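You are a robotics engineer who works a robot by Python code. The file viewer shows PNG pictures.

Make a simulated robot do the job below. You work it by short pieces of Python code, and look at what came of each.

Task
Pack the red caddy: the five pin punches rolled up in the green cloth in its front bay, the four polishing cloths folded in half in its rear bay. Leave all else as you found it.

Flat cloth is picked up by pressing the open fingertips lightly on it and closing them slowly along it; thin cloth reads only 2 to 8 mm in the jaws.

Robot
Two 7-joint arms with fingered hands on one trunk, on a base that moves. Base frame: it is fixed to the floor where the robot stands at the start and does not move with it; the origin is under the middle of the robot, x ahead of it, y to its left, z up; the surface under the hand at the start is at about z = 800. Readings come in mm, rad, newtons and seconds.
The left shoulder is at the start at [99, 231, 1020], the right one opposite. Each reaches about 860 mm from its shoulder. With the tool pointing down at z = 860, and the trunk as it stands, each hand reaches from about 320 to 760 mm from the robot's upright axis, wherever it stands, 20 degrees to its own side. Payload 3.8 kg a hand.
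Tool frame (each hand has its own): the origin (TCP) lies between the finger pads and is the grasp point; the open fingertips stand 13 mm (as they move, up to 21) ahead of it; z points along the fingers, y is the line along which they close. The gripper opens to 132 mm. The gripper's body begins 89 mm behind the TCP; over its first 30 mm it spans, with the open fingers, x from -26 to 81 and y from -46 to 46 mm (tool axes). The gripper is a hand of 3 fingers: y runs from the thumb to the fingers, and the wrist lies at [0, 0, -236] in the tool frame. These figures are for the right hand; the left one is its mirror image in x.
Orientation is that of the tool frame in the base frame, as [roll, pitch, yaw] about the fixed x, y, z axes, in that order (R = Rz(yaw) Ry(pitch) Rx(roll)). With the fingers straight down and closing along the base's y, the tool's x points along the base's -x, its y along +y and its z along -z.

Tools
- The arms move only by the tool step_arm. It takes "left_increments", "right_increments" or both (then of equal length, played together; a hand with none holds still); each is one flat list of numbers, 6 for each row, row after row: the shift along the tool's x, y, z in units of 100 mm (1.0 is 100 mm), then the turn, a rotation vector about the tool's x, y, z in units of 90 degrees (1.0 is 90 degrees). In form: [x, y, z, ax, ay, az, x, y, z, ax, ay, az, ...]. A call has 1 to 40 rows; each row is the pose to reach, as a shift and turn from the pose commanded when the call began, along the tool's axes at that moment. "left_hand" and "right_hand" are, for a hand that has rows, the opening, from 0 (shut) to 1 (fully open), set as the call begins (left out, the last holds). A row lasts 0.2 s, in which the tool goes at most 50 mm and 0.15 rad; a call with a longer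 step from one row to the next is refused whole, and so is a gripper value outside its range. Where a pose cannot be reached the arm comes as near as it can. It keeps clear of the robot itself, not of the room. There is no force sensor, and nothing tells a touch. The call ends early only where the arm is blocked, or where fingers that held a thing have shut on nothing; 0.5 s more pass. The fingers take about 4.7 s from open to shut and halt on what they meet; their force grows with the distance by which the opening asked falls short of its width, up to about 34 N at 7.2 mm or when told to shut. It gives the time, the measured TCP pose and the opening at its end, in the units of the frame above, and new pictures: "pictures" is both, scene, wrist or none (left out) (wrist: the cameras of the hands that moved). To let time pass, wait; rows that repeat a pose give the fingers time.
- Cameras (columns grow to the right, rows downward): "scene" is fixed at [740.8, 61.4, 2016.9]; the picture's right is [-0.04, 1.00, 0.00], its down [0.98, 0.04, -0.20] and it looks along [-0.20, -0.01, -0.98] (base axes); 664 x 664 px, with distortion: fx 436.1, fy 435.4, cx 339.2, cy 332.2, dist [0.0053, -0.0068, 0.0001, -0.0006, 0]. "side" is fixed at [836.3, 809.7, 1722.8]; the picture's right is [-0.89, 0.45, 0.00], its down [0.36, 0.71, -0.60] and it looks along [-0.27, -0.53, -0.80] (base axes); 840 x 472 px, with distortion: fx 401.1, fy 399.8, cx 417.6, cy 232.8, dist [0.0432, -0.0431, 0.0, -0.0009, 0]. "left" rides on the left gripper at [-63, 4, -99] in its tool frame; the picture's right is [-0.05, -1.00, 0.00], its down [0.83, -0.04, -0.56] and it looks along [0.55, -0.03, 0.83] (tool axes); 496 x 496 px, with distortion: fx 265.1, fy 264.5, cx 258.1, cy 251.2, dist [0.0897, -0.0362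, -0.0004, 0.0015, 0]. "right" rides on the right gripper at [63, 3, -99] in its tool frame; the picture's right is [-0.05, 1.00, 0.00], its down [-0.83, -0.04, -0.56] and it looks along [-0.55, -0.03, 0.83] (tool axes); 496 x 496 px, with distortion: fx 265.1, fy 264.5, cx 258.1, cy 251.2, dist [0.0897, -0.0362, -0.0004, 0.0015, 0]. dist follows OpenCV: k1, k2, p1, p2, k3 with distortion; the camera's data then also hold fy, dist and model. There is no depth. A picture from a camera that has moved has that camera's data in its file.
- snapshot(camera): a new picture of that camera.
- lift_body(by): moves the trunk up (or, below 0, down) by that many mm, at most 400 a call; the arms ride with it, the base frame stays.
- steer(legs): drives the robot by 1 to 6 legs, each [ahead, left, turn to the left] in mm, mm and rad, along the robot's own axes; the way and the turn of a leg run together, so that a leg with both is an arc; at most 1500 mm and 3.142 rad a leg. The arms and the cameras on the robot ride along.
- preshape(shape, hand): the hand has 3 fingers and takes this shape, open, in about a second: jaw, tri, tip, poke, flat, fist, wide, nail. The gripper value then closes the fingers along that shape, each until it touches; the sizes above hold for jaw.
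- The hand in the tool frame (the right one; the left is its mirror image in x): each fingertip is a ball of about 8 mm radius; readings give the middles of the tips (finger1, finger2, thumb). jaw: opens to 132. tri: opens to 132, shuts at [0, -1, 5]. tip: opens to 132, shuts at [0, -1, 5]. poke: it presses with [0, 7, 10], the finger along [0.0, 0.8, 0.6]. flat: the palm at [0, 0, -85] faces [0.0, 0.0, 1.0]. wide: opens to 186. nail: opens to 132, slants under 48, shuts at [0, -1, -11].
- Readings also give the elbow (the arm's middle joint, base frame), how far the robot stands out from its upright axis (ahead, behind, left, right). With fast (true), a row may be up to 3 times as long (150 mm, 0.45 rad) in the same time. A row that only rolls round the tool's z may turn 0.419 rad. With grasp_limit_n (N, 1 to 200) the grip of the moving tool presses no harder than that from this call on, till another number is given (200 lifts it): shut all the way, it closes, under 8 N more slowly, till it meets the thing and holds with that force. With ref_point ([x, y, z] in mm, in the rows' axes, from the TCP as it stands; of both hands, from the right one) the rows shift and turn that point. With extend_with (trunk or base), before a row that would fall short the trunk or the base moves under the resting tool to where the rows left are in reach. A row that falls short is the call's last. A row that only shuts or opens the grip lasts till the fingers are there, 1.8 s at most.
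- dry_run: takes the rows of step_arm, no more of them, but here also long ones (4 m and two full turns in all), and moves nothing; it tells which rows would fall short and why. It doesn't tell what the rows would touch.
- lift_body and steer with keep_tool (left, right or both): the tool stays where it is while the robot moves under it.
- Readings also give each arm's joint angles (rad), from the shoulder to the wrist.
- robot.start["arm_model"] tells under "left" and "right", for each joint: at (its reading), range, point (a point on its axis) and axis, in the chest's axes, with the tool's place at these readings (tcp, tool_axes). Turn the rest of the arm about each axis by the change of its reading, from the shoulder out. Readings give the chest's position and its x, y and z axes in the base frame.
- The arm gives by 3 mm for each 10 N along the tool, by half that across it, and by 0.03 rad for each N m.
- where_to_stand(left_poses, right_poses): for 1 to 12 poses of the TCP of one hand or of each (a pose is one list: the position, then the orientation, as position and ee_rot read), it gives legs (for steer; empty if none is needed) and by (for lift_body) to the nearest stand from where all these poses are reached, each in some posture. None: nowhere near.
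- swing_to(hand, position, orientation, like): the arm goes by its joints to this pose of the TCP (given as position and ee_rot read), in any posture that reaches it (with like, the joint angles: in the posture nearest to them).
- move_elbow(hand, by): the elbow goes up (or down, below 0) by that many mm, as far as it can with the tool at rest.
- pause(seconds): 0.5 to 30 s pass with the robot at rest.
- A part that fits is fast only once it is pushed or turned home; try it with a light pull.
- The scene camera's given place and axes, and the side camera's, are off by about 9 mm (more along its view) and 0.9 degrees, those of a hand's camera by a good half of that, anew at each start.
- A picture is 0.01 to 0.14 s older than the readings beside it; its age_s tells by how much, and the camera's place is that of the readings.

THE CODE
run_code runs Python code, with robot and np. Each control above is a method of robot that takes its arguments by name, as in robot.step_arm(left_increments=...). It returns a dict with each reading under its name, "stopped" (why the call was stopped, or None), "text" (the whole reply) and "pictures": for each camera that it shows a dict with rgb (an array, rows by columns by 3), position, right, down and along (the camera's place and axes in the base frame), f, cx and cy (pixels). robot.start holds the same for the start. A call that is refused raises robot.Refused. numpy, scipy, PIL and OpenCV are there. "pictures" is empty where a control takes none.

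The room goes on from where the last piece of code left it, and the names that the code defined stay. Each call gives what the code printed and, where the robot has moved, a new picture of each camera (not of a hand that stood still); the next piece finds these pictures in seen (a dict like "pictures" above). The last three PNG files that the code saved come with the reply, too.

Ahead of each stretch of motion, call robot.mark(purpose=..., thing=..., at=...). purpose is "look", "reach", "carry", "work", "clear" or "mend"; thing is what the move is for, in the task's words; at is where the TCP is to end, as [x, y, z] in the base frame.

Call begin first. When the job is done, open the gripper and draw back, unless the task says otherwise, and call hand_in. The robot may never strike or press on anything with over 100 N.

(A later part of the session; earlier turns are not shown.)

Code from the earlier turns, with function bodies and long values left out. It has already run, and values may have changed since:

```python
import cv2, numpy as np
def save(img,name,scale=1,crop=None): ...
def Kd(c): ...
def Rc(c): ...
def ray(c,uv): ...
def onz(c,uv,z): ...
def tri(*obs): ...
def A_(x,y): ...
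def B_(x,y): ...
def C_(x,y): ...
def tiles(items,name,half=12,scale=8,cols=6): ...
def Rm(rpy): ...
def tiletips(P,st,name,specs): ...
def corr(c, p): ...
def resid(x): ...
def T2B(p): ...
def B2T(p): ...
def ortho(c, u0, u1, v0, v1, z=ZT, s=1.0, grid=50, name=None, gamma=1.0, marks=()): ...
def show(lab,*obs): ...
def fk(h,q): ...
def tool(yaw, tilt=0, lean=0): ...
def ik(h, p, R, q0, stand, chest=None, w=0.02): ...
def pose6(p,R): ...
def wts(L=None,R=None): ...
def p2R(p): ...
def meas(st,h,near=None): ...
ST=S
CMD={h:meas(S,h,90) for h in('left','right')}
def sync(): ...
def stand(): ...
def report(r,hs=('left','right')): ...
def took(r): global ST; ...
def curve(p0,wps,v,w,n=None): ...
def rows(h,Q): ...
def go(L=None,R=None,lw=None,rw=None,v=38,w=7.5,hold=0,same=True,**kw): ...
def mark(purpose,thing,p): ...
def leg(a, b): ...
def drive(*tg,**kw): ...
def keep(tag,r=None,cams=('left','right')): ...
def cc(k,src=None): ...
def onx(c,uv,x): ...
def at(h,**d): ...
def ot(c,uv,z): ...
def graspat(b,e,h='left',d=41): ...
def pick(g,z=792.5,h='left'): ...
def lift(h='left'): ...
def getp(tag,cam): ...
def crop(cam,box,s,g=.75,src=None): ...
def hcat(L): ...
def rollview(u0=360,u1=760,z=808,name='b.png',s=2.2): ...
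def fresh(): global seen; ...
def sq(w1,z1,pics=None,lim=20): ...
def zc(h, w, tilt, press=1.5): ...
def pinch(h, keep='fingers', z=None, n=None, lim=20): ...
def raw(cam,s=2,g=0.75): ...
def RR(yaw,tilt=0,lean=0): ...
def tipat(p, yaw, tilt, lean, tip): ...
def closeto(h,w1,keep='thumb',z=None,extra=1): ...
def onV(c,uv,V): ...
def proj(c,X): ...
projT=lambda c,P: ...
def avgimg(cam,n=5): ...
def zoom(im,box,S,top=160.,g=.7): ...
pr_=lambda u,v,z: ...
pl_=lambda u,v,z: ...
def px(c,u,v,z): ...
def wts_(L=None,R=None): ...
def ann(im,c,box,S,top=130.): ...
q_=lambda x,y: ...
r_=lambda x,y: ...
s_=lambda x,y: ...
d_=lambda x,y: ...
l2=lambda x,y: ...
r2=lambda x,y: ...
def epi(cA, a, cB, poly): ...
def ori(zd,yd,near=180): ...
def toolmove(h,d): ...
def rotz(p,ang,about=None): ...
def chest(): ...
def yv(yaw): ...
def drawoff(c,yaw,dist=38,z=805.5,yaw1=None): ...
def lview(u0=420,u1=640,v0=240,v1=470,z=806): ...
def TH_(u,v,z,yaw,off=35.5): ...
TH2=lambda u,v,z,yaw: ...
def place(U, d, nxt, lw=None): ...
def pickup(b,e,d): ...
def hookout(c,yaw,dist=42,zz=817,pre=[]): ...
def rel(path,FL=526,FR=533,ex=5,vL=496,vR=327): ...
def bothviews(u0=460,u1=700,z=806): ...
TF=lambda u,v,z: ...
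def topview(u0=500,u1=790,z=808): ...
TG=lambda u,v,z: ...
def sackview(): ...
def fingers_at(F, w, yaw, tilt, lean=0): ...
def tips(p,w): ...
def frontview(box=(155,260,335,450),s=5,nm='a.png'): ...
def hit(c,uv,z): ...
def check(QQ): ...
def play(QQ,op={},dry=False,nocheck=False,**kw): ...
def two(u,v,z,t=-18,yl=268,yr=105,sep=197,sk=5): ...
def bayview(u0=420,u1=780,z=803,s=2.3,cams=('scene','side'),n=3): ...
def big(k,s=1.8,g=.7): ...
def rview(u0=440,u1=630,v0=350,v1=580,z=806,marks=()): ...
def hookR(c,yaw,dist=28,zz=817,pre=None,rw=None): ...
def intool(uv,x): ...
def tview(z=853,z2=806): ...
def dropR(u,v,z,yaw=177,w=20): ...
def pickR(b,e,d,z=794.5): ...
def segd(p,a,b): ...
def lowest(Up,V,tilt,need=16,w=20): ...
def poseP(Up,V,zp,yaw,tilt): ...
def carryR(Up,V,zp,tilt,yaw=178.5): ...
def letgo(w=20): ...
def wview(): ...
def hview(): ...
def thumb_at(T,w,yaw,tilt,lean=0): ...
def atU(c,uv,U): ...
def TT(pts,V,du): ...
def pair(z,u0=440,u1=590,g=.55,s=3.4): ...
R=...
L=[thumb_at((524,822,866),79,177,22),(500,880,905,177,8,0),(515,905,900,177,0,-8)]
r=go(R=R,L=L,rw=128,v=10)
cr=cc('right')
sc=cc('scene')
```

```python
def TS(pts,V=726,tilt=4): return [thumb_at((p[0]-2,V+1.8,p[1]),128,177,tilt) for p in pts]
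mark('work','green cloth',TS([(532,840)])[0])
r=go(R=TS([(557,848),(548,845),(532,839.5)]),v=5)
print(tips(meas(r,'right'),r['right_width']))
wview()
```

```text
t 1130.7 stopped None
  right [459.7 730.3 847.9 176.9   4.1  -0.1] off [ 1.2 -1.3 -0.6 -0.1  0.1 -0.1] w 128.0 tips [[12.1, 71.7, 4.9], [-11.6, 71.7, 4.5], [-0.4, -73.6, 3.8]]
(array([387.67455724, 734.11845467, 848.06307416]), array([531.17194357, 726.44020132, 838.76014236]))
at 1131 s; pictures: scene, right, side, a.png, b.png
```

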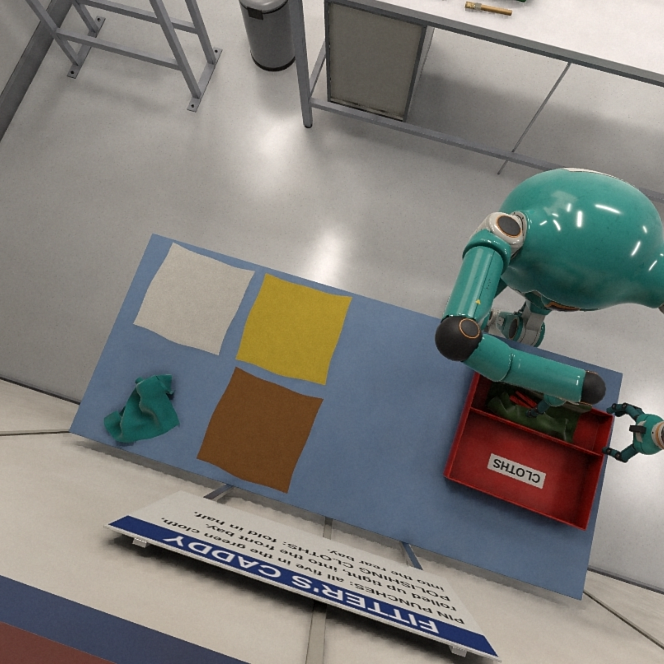

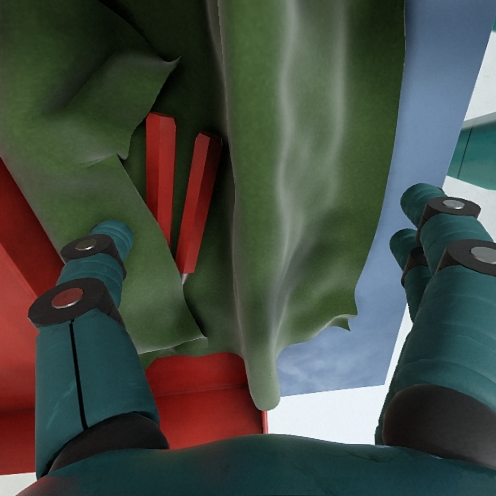

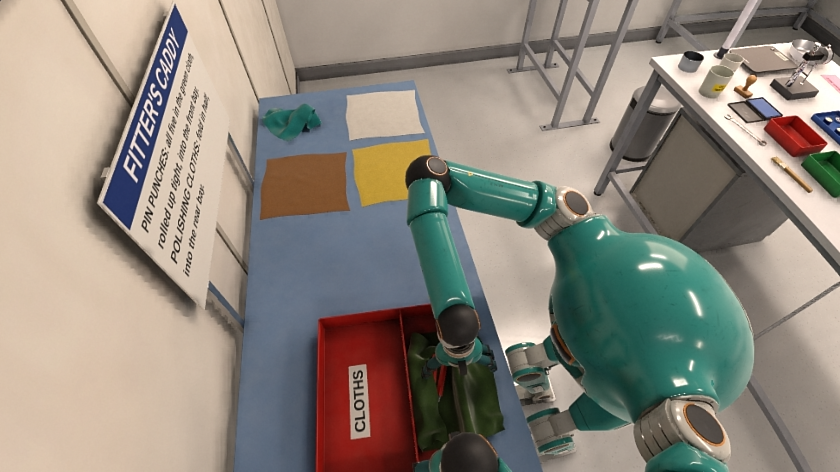

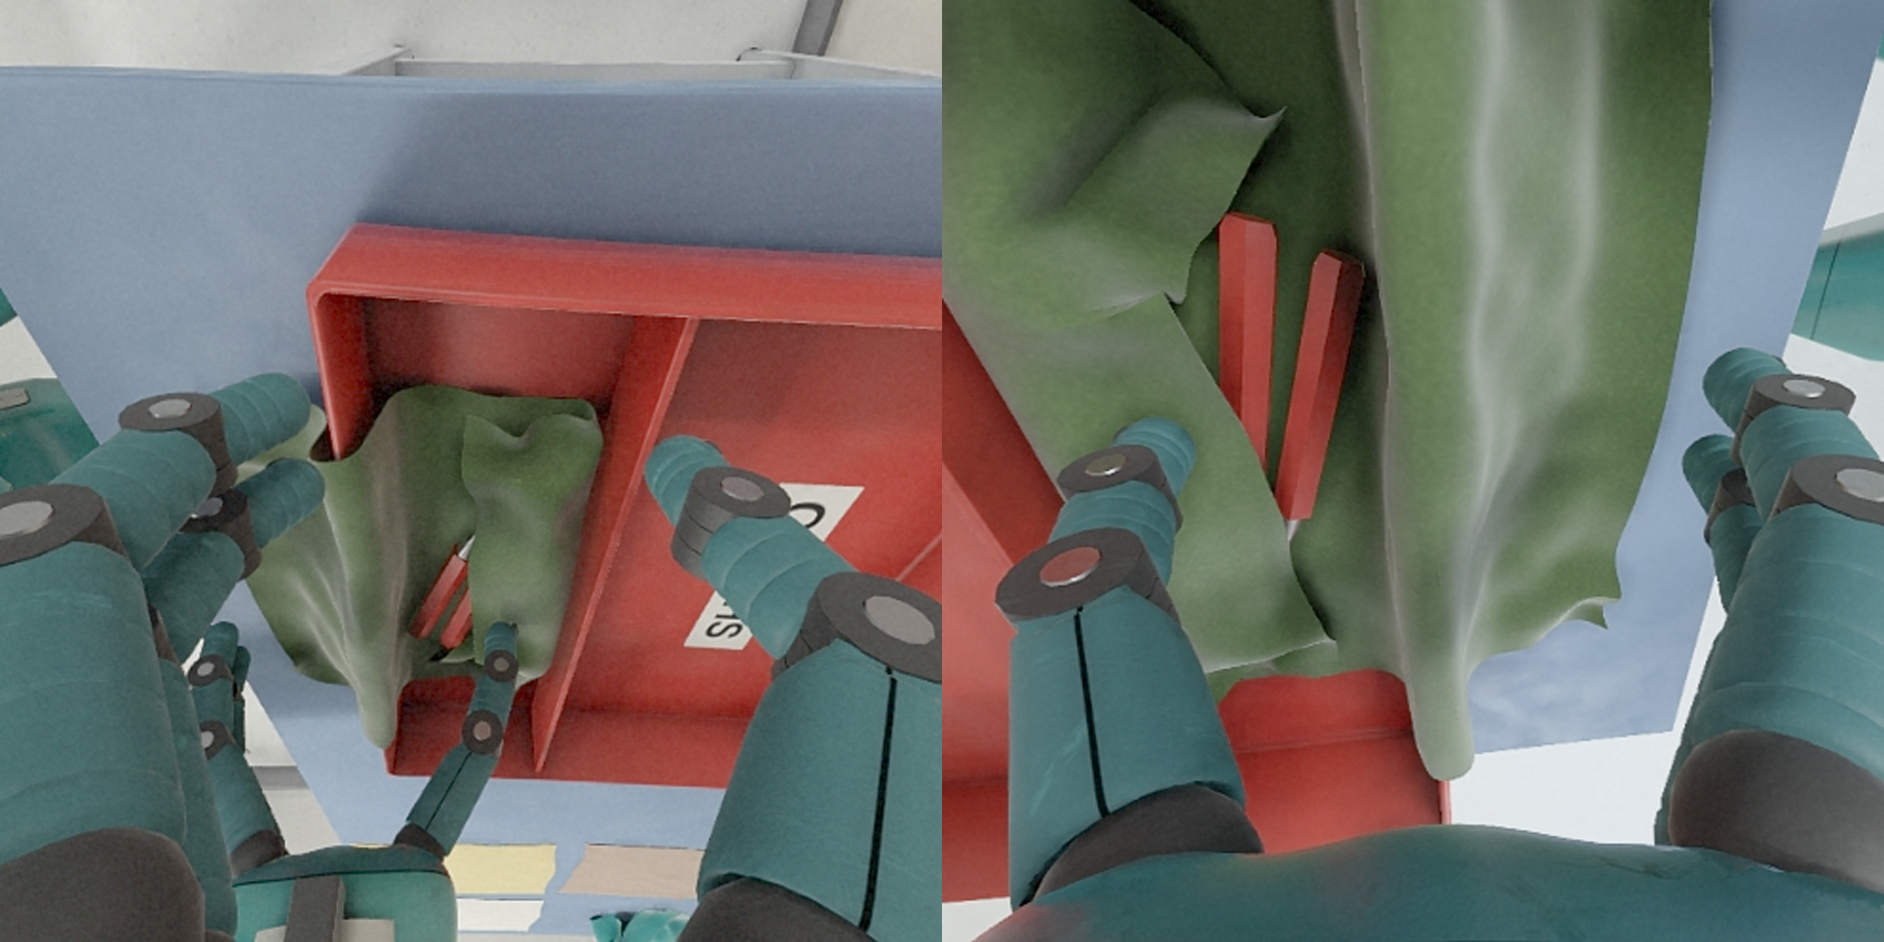

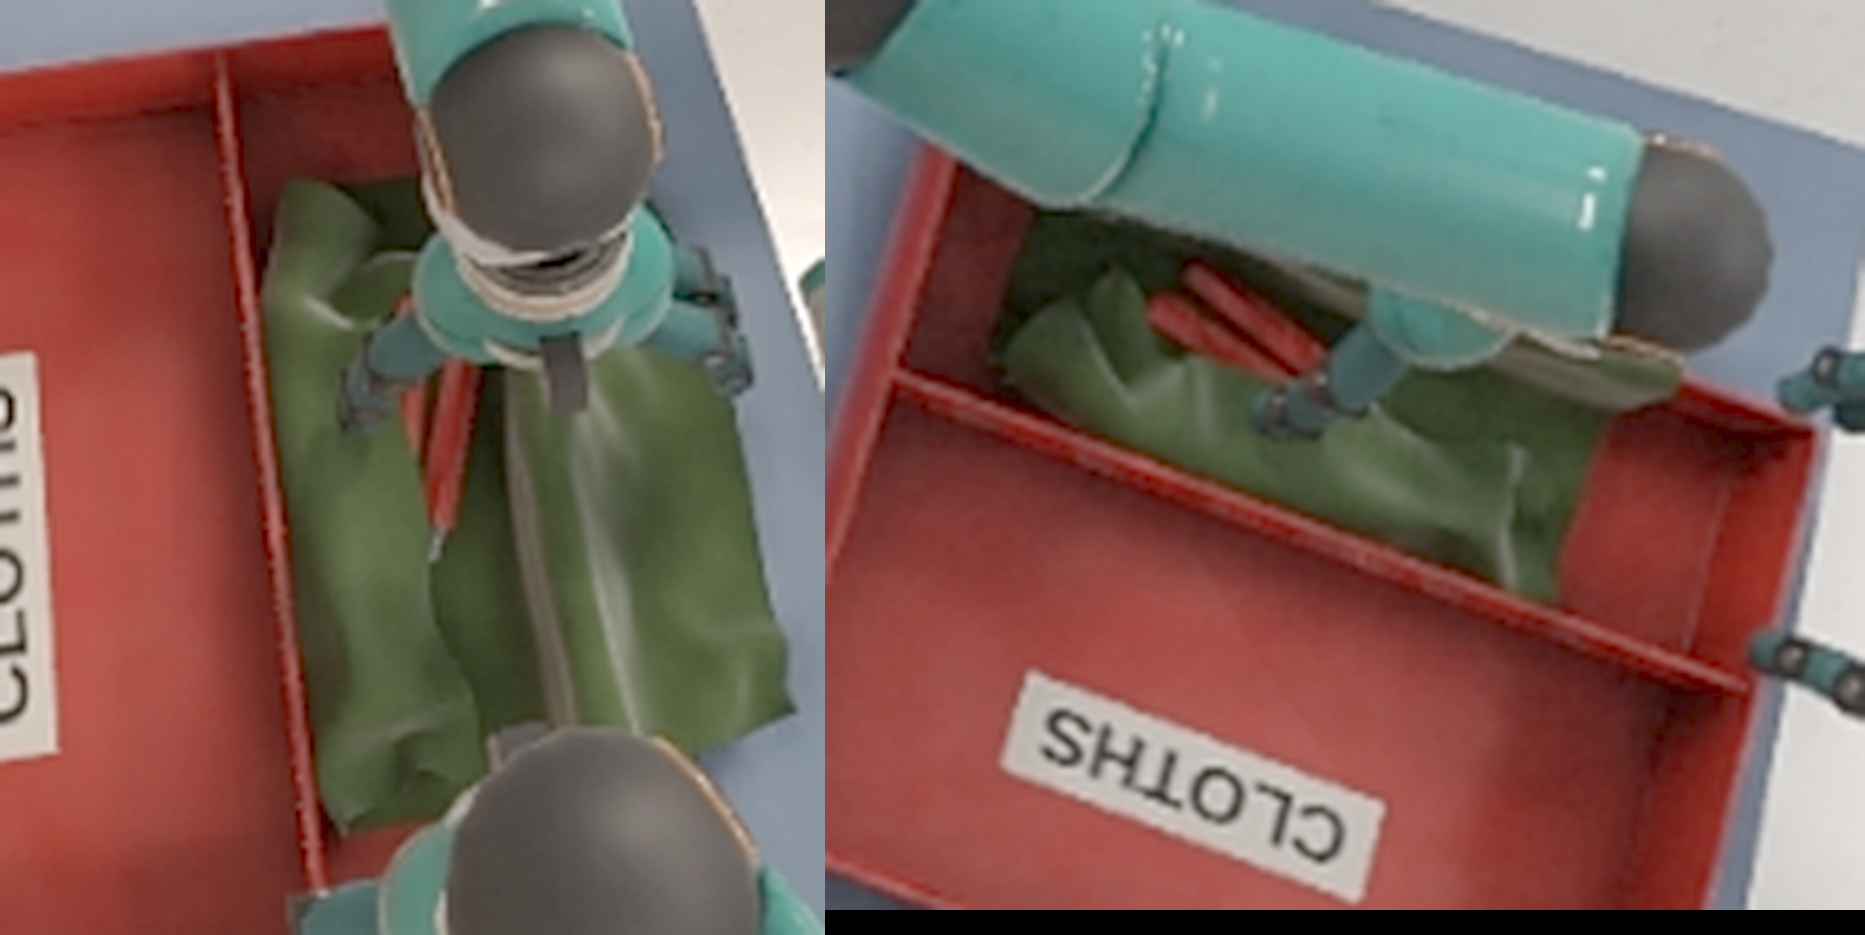

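```python
c=dict(cc('right')); c['rgb']=avgimg('right',3).astype(np.uint8)
save(ortho(c,440,590,600,890,z=812,s=5.5,grid=10,gamma=.55),'a.png')
bayview(u0=420,u1=600,z=812,s=2.4)
```

```text
at 1131 s; pictures: a.png, b.png
```

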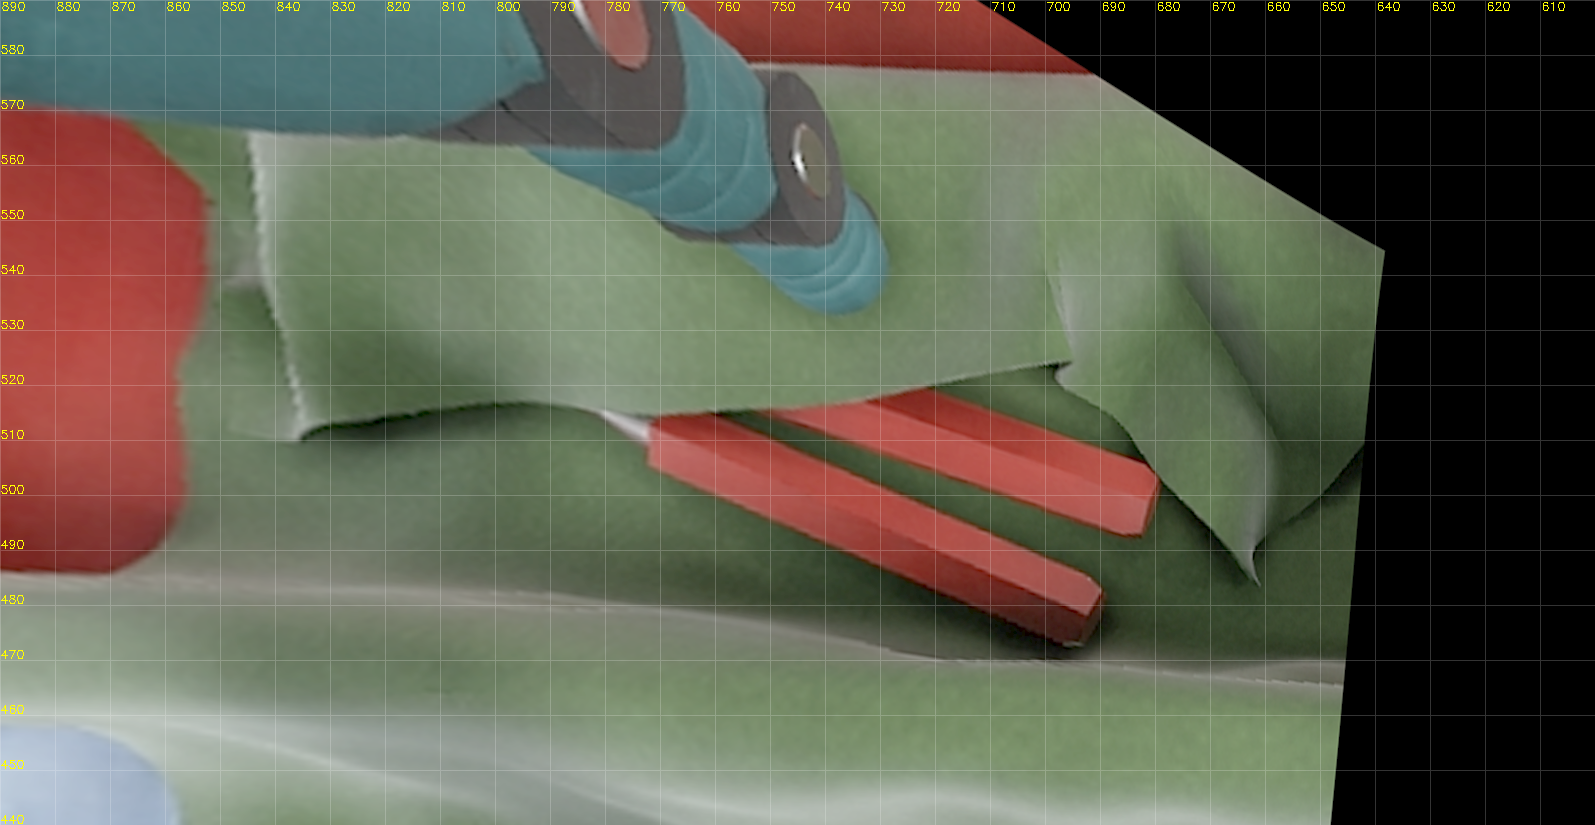

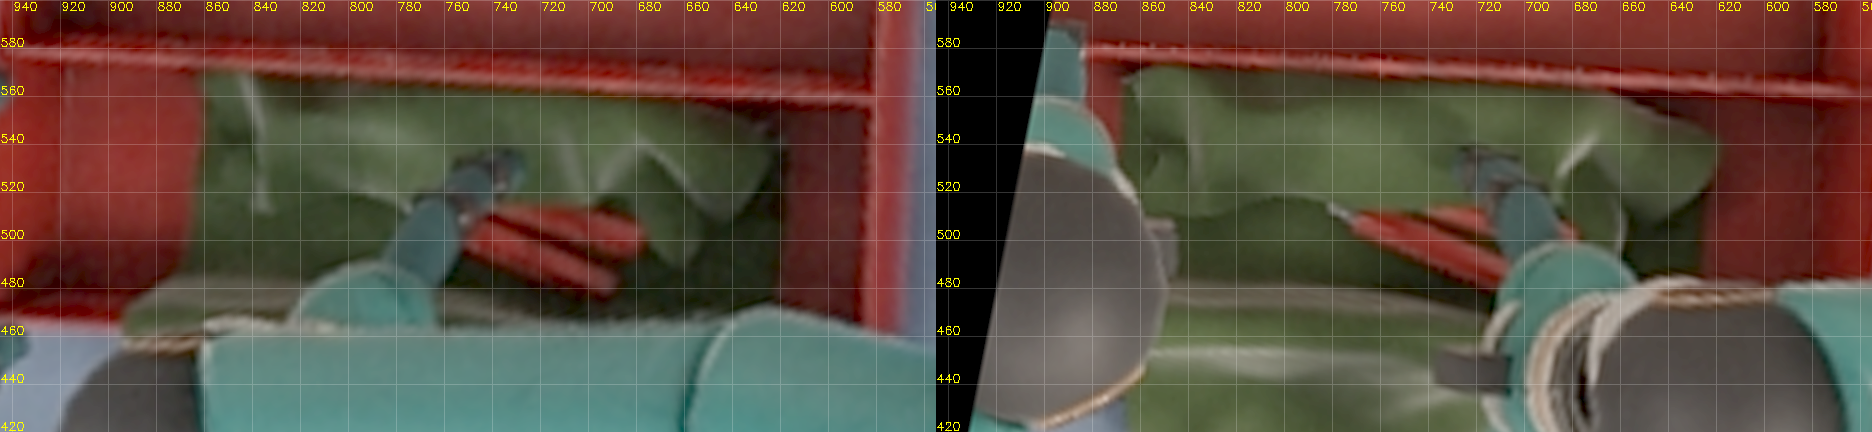

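```python
import inspect
print(CMD, ST)
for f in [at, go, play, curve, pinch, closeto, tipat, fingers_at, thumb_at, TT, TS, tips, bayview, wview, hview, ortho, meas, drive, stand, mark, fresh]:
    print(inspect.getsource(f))
fresh()
wview()
```

```text
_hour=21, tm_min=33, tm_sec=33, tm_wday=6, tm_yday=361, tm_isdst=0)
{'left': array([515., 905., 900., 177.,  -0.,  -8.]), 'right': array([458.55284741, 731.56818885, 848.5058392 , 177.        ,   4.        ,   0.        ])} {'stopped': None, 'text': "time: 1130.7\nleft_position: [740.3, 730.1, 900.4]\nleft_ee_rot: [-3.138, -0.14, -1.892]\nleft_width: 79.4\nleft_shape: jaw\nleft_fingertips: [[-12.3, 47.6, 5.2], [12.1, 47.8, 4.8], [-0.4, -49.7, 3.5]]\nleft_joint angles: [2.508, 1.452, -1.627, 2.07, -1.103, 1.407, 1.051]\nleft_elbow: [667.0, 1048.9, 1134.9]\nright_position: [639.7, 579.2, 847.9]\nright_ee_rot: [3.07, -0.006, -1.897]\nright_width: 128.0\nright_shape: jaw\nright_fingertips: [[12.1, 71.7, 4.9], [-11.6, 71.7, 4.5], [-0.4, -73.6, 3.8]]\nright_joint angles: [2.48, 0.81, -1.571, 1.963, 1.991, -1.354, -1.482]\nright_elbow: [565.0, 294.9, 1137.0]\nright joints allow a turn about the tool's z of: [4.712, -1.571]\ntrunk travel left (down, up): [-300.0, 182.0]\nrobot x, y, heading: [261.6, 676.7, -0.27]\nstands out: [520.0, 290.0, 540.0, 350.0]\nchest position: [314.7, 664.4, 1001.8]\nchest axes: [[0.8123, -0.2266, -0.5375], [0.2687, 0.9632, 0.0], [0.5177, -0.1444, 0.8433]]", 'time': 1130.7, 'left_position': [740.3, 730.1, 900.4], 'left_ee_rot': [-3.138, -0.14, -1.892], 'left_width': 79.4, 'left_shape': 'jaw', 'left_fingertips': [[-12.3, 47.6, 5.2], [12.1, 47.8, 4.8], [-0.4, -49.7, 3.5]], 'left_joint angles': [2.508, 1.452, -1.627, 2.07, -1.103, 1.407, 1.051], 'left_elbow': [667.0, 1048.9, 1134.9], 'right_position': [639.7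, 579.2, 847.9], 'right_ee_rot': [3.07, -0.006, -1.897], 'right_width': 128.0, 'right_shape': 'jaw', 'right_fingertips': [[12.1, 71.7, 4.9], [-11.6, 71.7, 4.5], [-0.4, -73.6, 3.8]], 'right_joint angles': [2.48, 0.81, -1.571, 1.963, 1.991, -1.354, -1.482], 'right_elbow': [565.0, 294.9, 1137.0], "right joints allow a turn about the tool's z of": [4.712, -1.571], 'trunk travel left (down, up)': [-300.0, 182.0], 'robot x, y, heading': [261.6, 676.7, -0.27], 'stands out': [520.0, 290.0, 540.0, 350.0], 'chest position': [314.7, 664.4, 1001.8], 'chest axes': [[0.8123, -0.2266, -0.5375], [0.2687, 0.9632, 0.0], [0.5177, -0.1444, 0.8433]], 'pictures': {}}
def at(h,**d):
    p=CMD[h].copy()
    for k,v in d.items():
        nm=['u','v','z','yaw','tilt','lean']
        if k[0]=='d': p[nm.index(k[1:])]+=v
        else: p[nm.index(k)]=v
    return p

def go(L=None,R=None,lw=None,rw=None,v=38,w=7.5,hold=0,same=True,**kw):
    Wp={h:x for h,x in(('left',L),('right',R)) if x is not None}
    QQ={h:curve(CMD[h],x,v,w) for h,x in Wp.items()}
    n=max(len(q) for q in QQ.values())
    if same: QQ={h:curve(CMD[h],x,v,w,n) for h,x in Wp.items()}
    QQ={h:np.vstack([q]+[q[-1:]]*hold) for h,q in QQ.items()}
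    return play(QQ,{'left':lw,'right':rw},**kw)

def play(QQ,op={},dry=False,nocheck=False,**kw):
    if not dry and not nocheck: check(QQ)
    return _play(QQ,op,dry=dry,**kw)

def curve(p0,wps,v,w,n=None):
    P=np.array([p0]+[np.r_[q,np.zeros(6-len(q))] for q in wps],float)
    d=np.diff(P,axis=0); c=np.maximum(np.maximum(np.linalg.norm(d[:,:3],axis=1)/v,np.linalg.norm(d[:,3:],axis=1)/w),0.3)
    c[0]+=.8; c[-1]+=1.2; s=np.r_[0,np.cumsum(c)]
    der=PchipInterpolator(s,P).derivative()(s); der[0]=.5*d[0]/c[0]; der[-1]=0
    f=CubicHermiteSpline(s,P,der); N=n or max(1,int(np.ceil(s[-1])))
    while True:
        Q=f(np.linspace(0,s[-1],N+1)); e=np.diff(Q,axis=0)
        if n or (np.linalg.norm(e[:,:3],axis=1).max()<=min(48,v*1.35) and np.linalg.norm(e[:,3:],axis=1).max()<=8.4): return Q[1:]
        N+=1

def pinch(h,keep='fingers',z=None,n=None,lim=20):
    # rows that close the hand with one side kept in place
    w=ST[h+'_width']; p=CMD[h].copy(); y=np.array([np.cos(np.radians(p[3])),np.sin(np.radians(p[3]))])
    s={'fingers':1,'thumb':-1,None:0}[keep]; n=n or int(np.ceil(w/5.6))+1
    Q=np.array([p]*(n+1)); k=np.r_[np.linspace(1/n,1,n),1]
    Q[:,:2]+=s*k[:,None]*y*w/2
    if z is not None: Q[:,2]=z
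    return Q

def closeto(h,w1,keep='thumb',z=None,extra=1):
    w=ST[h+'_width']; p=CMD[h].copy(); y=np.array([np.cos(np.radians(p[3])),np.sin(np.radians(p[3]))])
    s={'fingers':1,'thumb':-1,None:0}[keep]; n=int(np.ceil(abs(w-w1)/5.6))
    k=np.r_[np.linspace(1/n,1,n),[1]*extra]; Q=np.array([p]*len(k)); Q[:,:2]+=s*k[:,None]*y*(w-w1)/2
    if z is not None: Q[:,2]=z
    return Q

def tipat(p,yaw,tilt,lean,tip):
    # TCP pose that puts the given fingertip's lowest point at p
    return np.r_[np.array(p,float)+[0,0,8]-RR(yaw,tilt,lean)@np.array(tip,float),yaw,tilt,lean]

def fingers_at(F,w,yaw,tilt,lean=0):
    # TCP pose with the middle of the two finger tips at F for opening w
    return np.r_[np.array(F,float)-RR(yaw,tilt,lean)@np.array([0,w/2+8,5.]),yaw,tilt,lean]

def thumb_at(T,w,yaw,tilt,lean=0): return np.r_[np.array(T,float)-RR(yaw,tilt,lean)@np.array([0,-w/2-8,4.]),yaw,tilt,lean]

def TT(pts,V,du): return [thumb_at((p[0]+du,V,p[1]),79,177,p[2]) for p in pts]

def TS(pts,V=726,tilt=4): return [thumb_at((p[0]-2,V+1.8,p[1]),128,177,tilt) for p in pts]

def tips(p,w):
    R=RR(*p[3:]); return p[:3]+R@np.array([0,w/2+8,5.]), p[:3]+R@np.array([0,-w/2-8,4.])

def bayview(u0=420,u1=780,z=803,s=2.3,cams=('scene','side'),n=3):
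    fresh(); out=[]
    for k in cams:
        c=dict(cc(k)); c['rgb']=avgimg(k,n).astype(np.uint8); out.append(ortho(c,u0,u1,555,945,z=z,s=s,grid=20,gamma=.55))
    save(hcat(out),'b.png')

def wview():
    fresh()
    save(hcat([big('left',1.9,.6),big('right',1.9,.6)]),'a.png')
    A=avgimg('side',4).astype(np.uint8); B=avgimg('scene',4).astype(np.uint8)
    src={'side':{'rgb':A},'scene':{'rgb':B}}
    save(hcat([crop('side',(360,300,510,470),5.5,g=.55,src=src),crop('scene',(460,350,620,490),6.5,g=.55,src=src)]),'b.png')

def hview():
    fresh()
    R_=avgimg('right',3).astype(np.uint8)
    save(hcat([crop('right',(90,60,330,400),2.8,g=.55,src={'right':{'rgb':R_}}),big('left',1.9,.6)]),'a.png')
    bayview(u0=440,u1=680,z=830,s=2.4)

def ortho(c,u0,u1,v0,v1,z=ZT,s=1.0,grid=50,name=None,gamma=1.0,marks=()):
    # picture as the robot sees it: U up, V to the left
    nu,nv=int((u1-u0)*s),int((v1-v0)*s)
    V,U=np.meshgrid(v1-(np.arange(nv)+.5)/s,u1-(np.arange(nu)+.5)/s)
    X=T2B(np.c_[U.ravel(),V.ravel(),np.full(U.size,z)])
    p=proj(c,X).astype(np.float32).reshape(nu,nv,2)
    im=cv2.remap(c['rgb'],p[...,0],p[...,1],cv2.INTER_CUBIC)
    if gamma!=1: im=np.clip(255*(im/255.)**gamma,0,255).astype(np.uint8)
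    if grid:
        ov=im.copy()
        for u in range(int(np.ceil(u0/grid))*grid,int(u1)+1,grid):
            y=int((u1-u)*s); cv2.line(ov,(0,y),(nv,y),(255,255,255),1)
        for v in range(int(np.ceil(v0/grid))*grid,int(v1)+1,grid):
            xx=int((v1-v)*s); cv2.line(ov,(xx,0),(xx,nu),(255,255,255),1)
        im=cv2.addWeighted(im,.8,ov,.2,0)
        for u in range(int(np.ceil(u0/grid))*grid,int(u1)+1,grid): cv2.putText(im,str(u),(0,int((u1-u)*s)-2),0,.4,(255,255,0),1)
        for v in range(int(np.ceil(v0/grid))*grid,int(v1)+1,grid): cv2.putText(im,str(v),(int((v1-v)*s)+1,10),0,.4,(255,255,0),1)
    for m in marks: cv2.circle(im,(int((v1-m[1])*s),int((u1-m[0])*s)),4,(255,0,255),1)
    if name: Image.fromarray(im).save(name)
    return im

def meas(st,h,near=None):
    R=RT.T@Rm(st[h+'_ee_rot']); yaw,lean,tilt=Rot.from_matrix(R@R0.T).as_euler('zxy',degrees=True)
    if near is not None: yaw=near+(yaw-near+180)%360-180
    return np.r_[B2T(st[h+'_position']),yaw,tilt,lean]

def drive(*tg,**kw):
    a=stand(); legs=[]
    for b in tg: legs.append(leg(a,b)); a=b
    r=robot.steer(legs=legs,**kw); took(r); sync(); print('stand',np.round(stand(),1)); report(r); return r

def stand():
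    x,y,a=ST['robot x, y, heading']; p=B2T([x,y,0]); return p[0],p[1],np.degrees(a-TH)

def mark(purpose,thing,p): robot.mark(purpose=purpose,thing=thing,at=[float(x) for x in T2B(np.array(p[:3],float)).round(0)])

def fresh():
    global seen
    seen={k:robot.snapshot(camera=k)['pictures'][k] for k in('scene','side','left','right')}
at 1131 s; pictures: a.png, b.png
```

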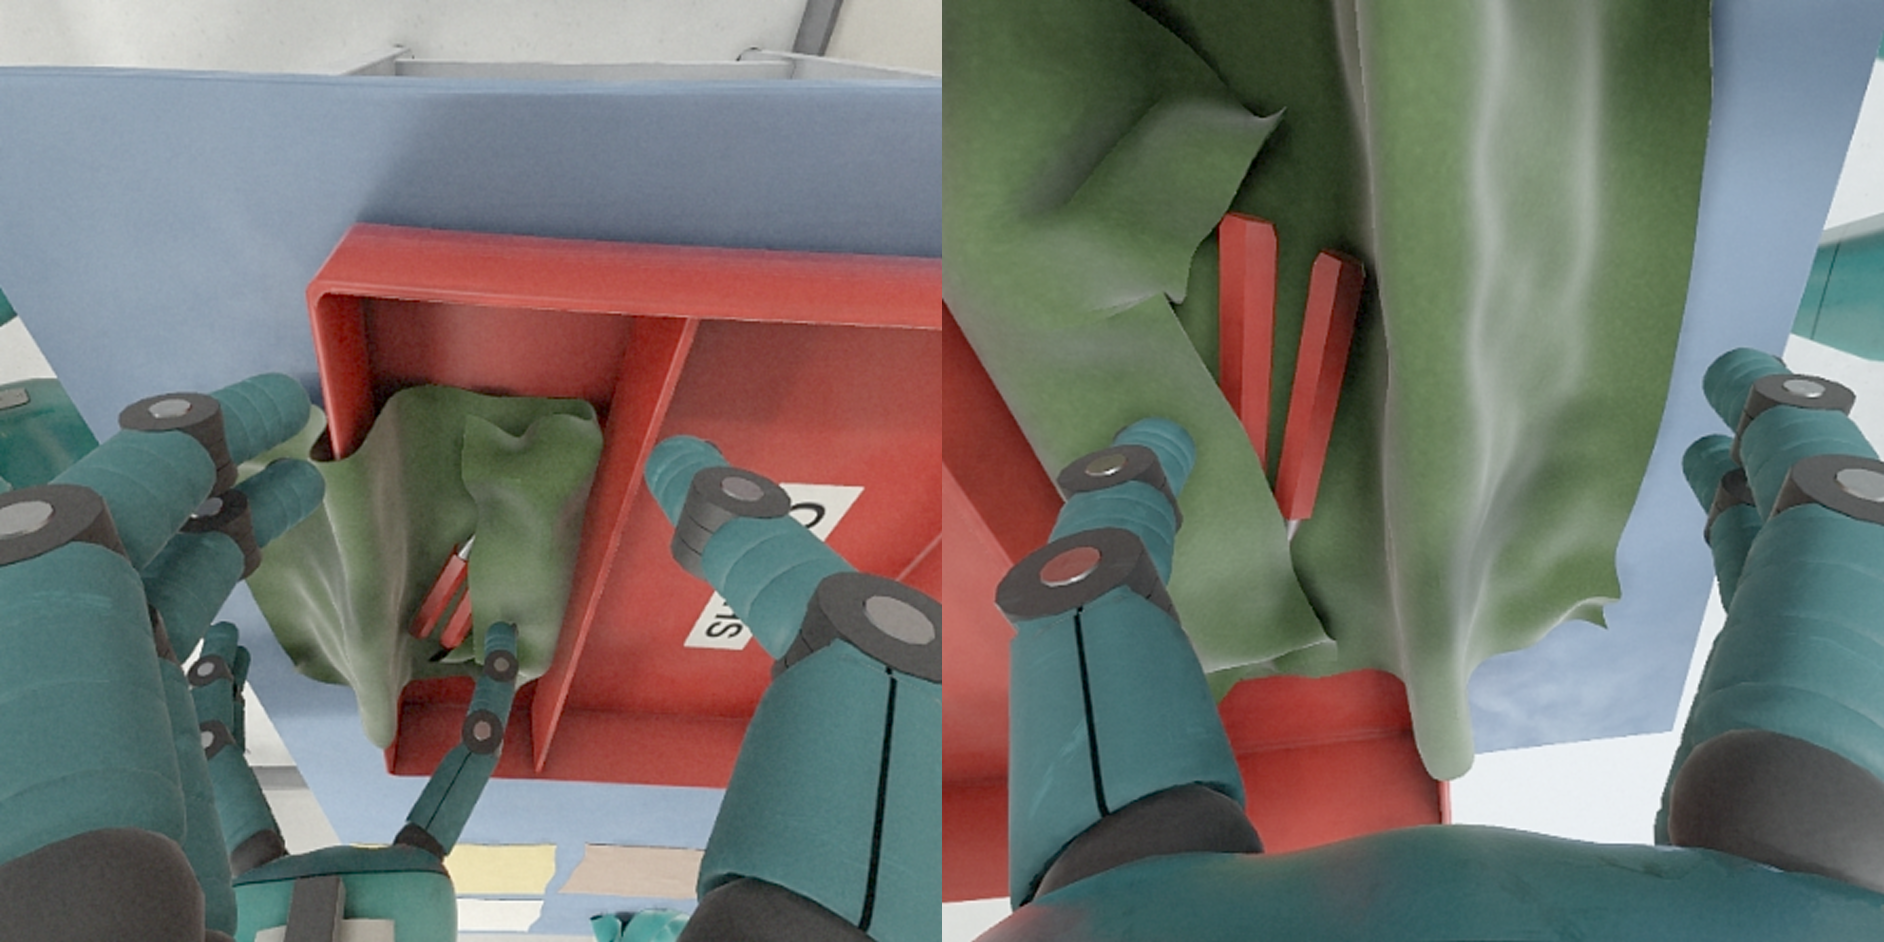

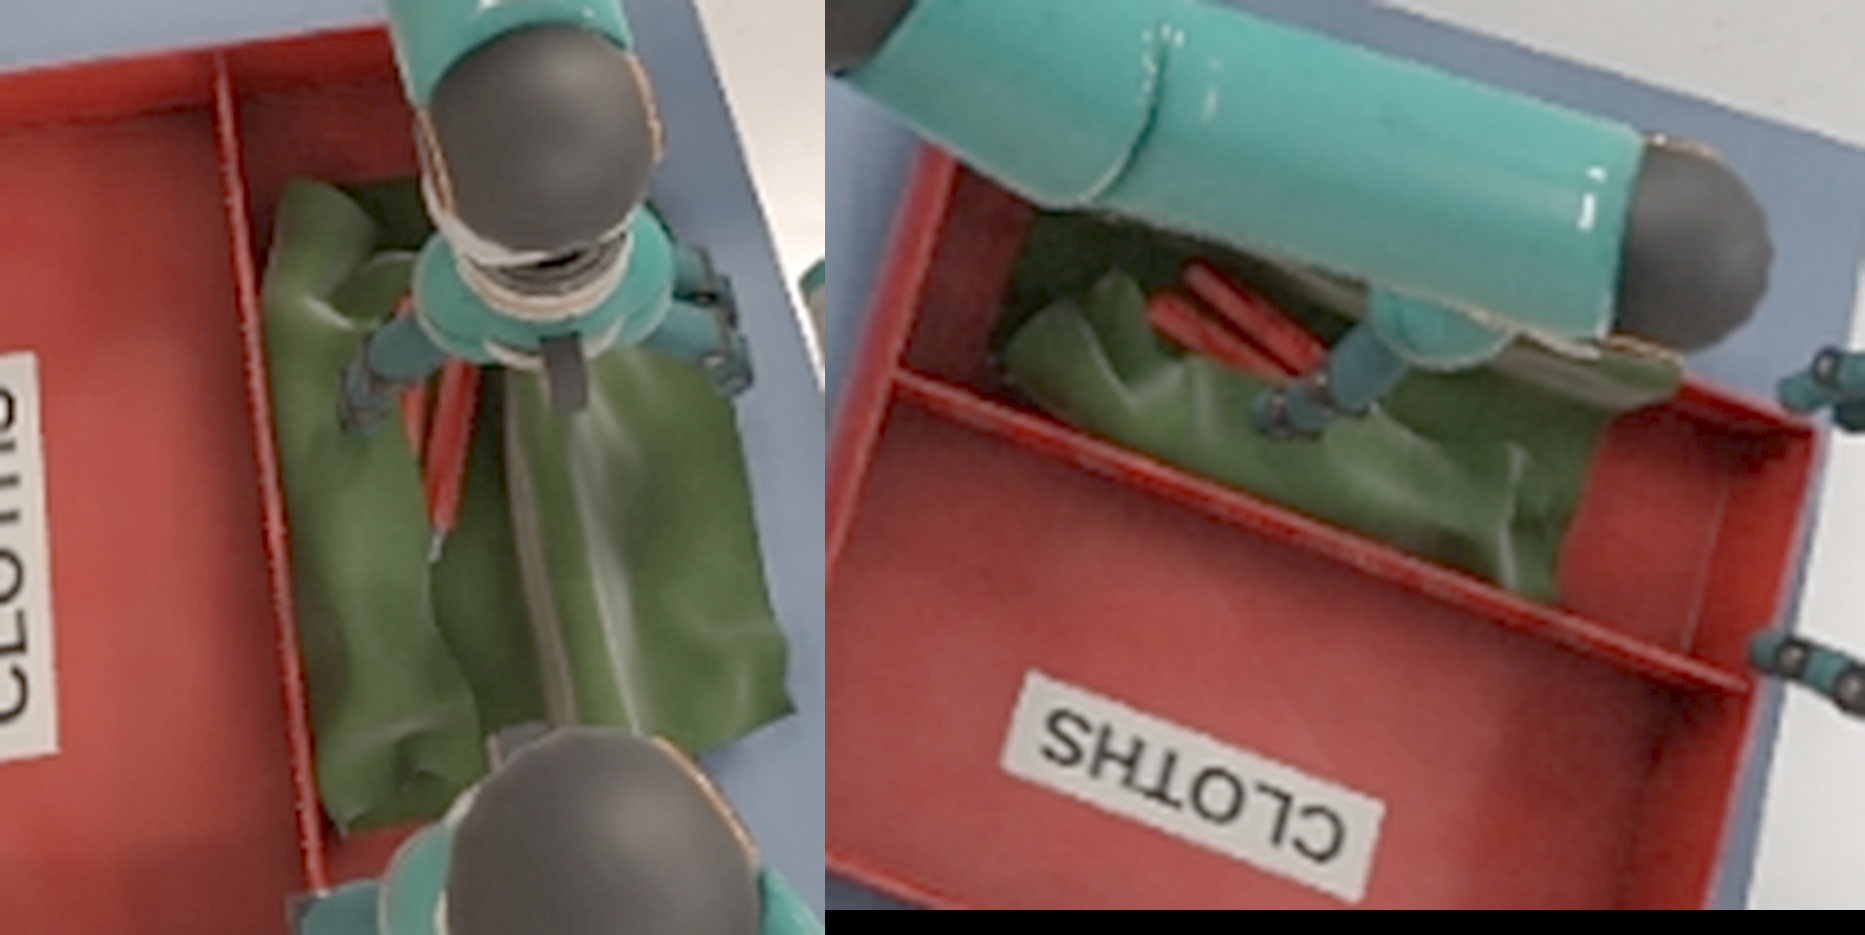

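```python
def atV(c,uv,V):
    a=np.array(ot(c,uv,800.)); b=np.array(ot(c,uv,900.))
    a=np.r_[a[:2],800.]; b=np.r_[b[:2],900.]
    t=(V-a[1])/(b[1]-a[1]); return a+t*(b-a)
L_=cc('left'); R_=cc('right')
for nm,p in [('tip',(502,632)),('k1',(500,665)),('k2',(482,731))]:
    print(nm,np.round(atV(L_,np.array(p)/1.9,735),1))
for nm,pl,pr in [('butt front',(418,640),(1338-942,256)),('butt 2',(450,647),(1249-942,218)),('hend',(459,560),(1294-942,519)),('pleat',(470,655),(1166-942,293)),('corner R',(440,657),(1283-942,110)),('corner L',(463,417),(1334-942,643))]:
    X,res=tri((L_,np.array(pl)/1.9),(R_,np.array(pr)/1.9)); print(nm,np.round(B2T(X),1),np.round(res,1))
```

```text
tip [525.1 735.  840.1]
k1 [523.7 735.  858.7]
k2 [515.1 735.  890.4]
butt front [475.5 690.5 819.2] [2.2 2.2]
butt 2 [494.5 680.6 818.4] [1.6 1.6]
hend [505.1 767.6 818.6] [3.3 3.3]
pleat [510.5 692.4 831.9] [4.3 4.3]
corner R [484.4 661.5 814. ] [0.6 0.6]
corner L [509.8 849.1 802.9] [3.9 3.9]
at 1131 s; pictures: none, as the robot has not moved
```

```python
def TH_(pts,w=128): return [thumb_at(p[:3],w,177,p[3]) for p in pts]
W=TH_([(505,736,852,15),(481,742,838,25),(478.5,742,817,26),(478.5,722,815,26),(486,704,815,26)])
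print(np.round(W,1))
mark('mend','pin punches',W[-1])
r=go(R=W,v=16,w=6)
wview()
```

```text
[[436.6 739.8 874.5 177.   15.    0. ]
 [417.5 745.8 872.  177.   25.    0. ]
 [415.6 745.8 852.1 177.   26.    0. ]
 [415.6 725.8 850.1 177.   26.    0. ]
 [423.1 707.8 850.1 177.   26.    0. ]]
t 1133.7 stopped None
  right [423.7 706.6 850.  176.9  26.    0. ] off [ 0.6 -1.2 -0.1 -0.1 -0.   0. ] w 127.4 tips [[12.1, 71.7, 4.9], [-11.6, 71.7, 4.5], [-0.4, -73.6, 3.8]]
at 1134 s; pictures: scene, right, side, a.png, b.png
```

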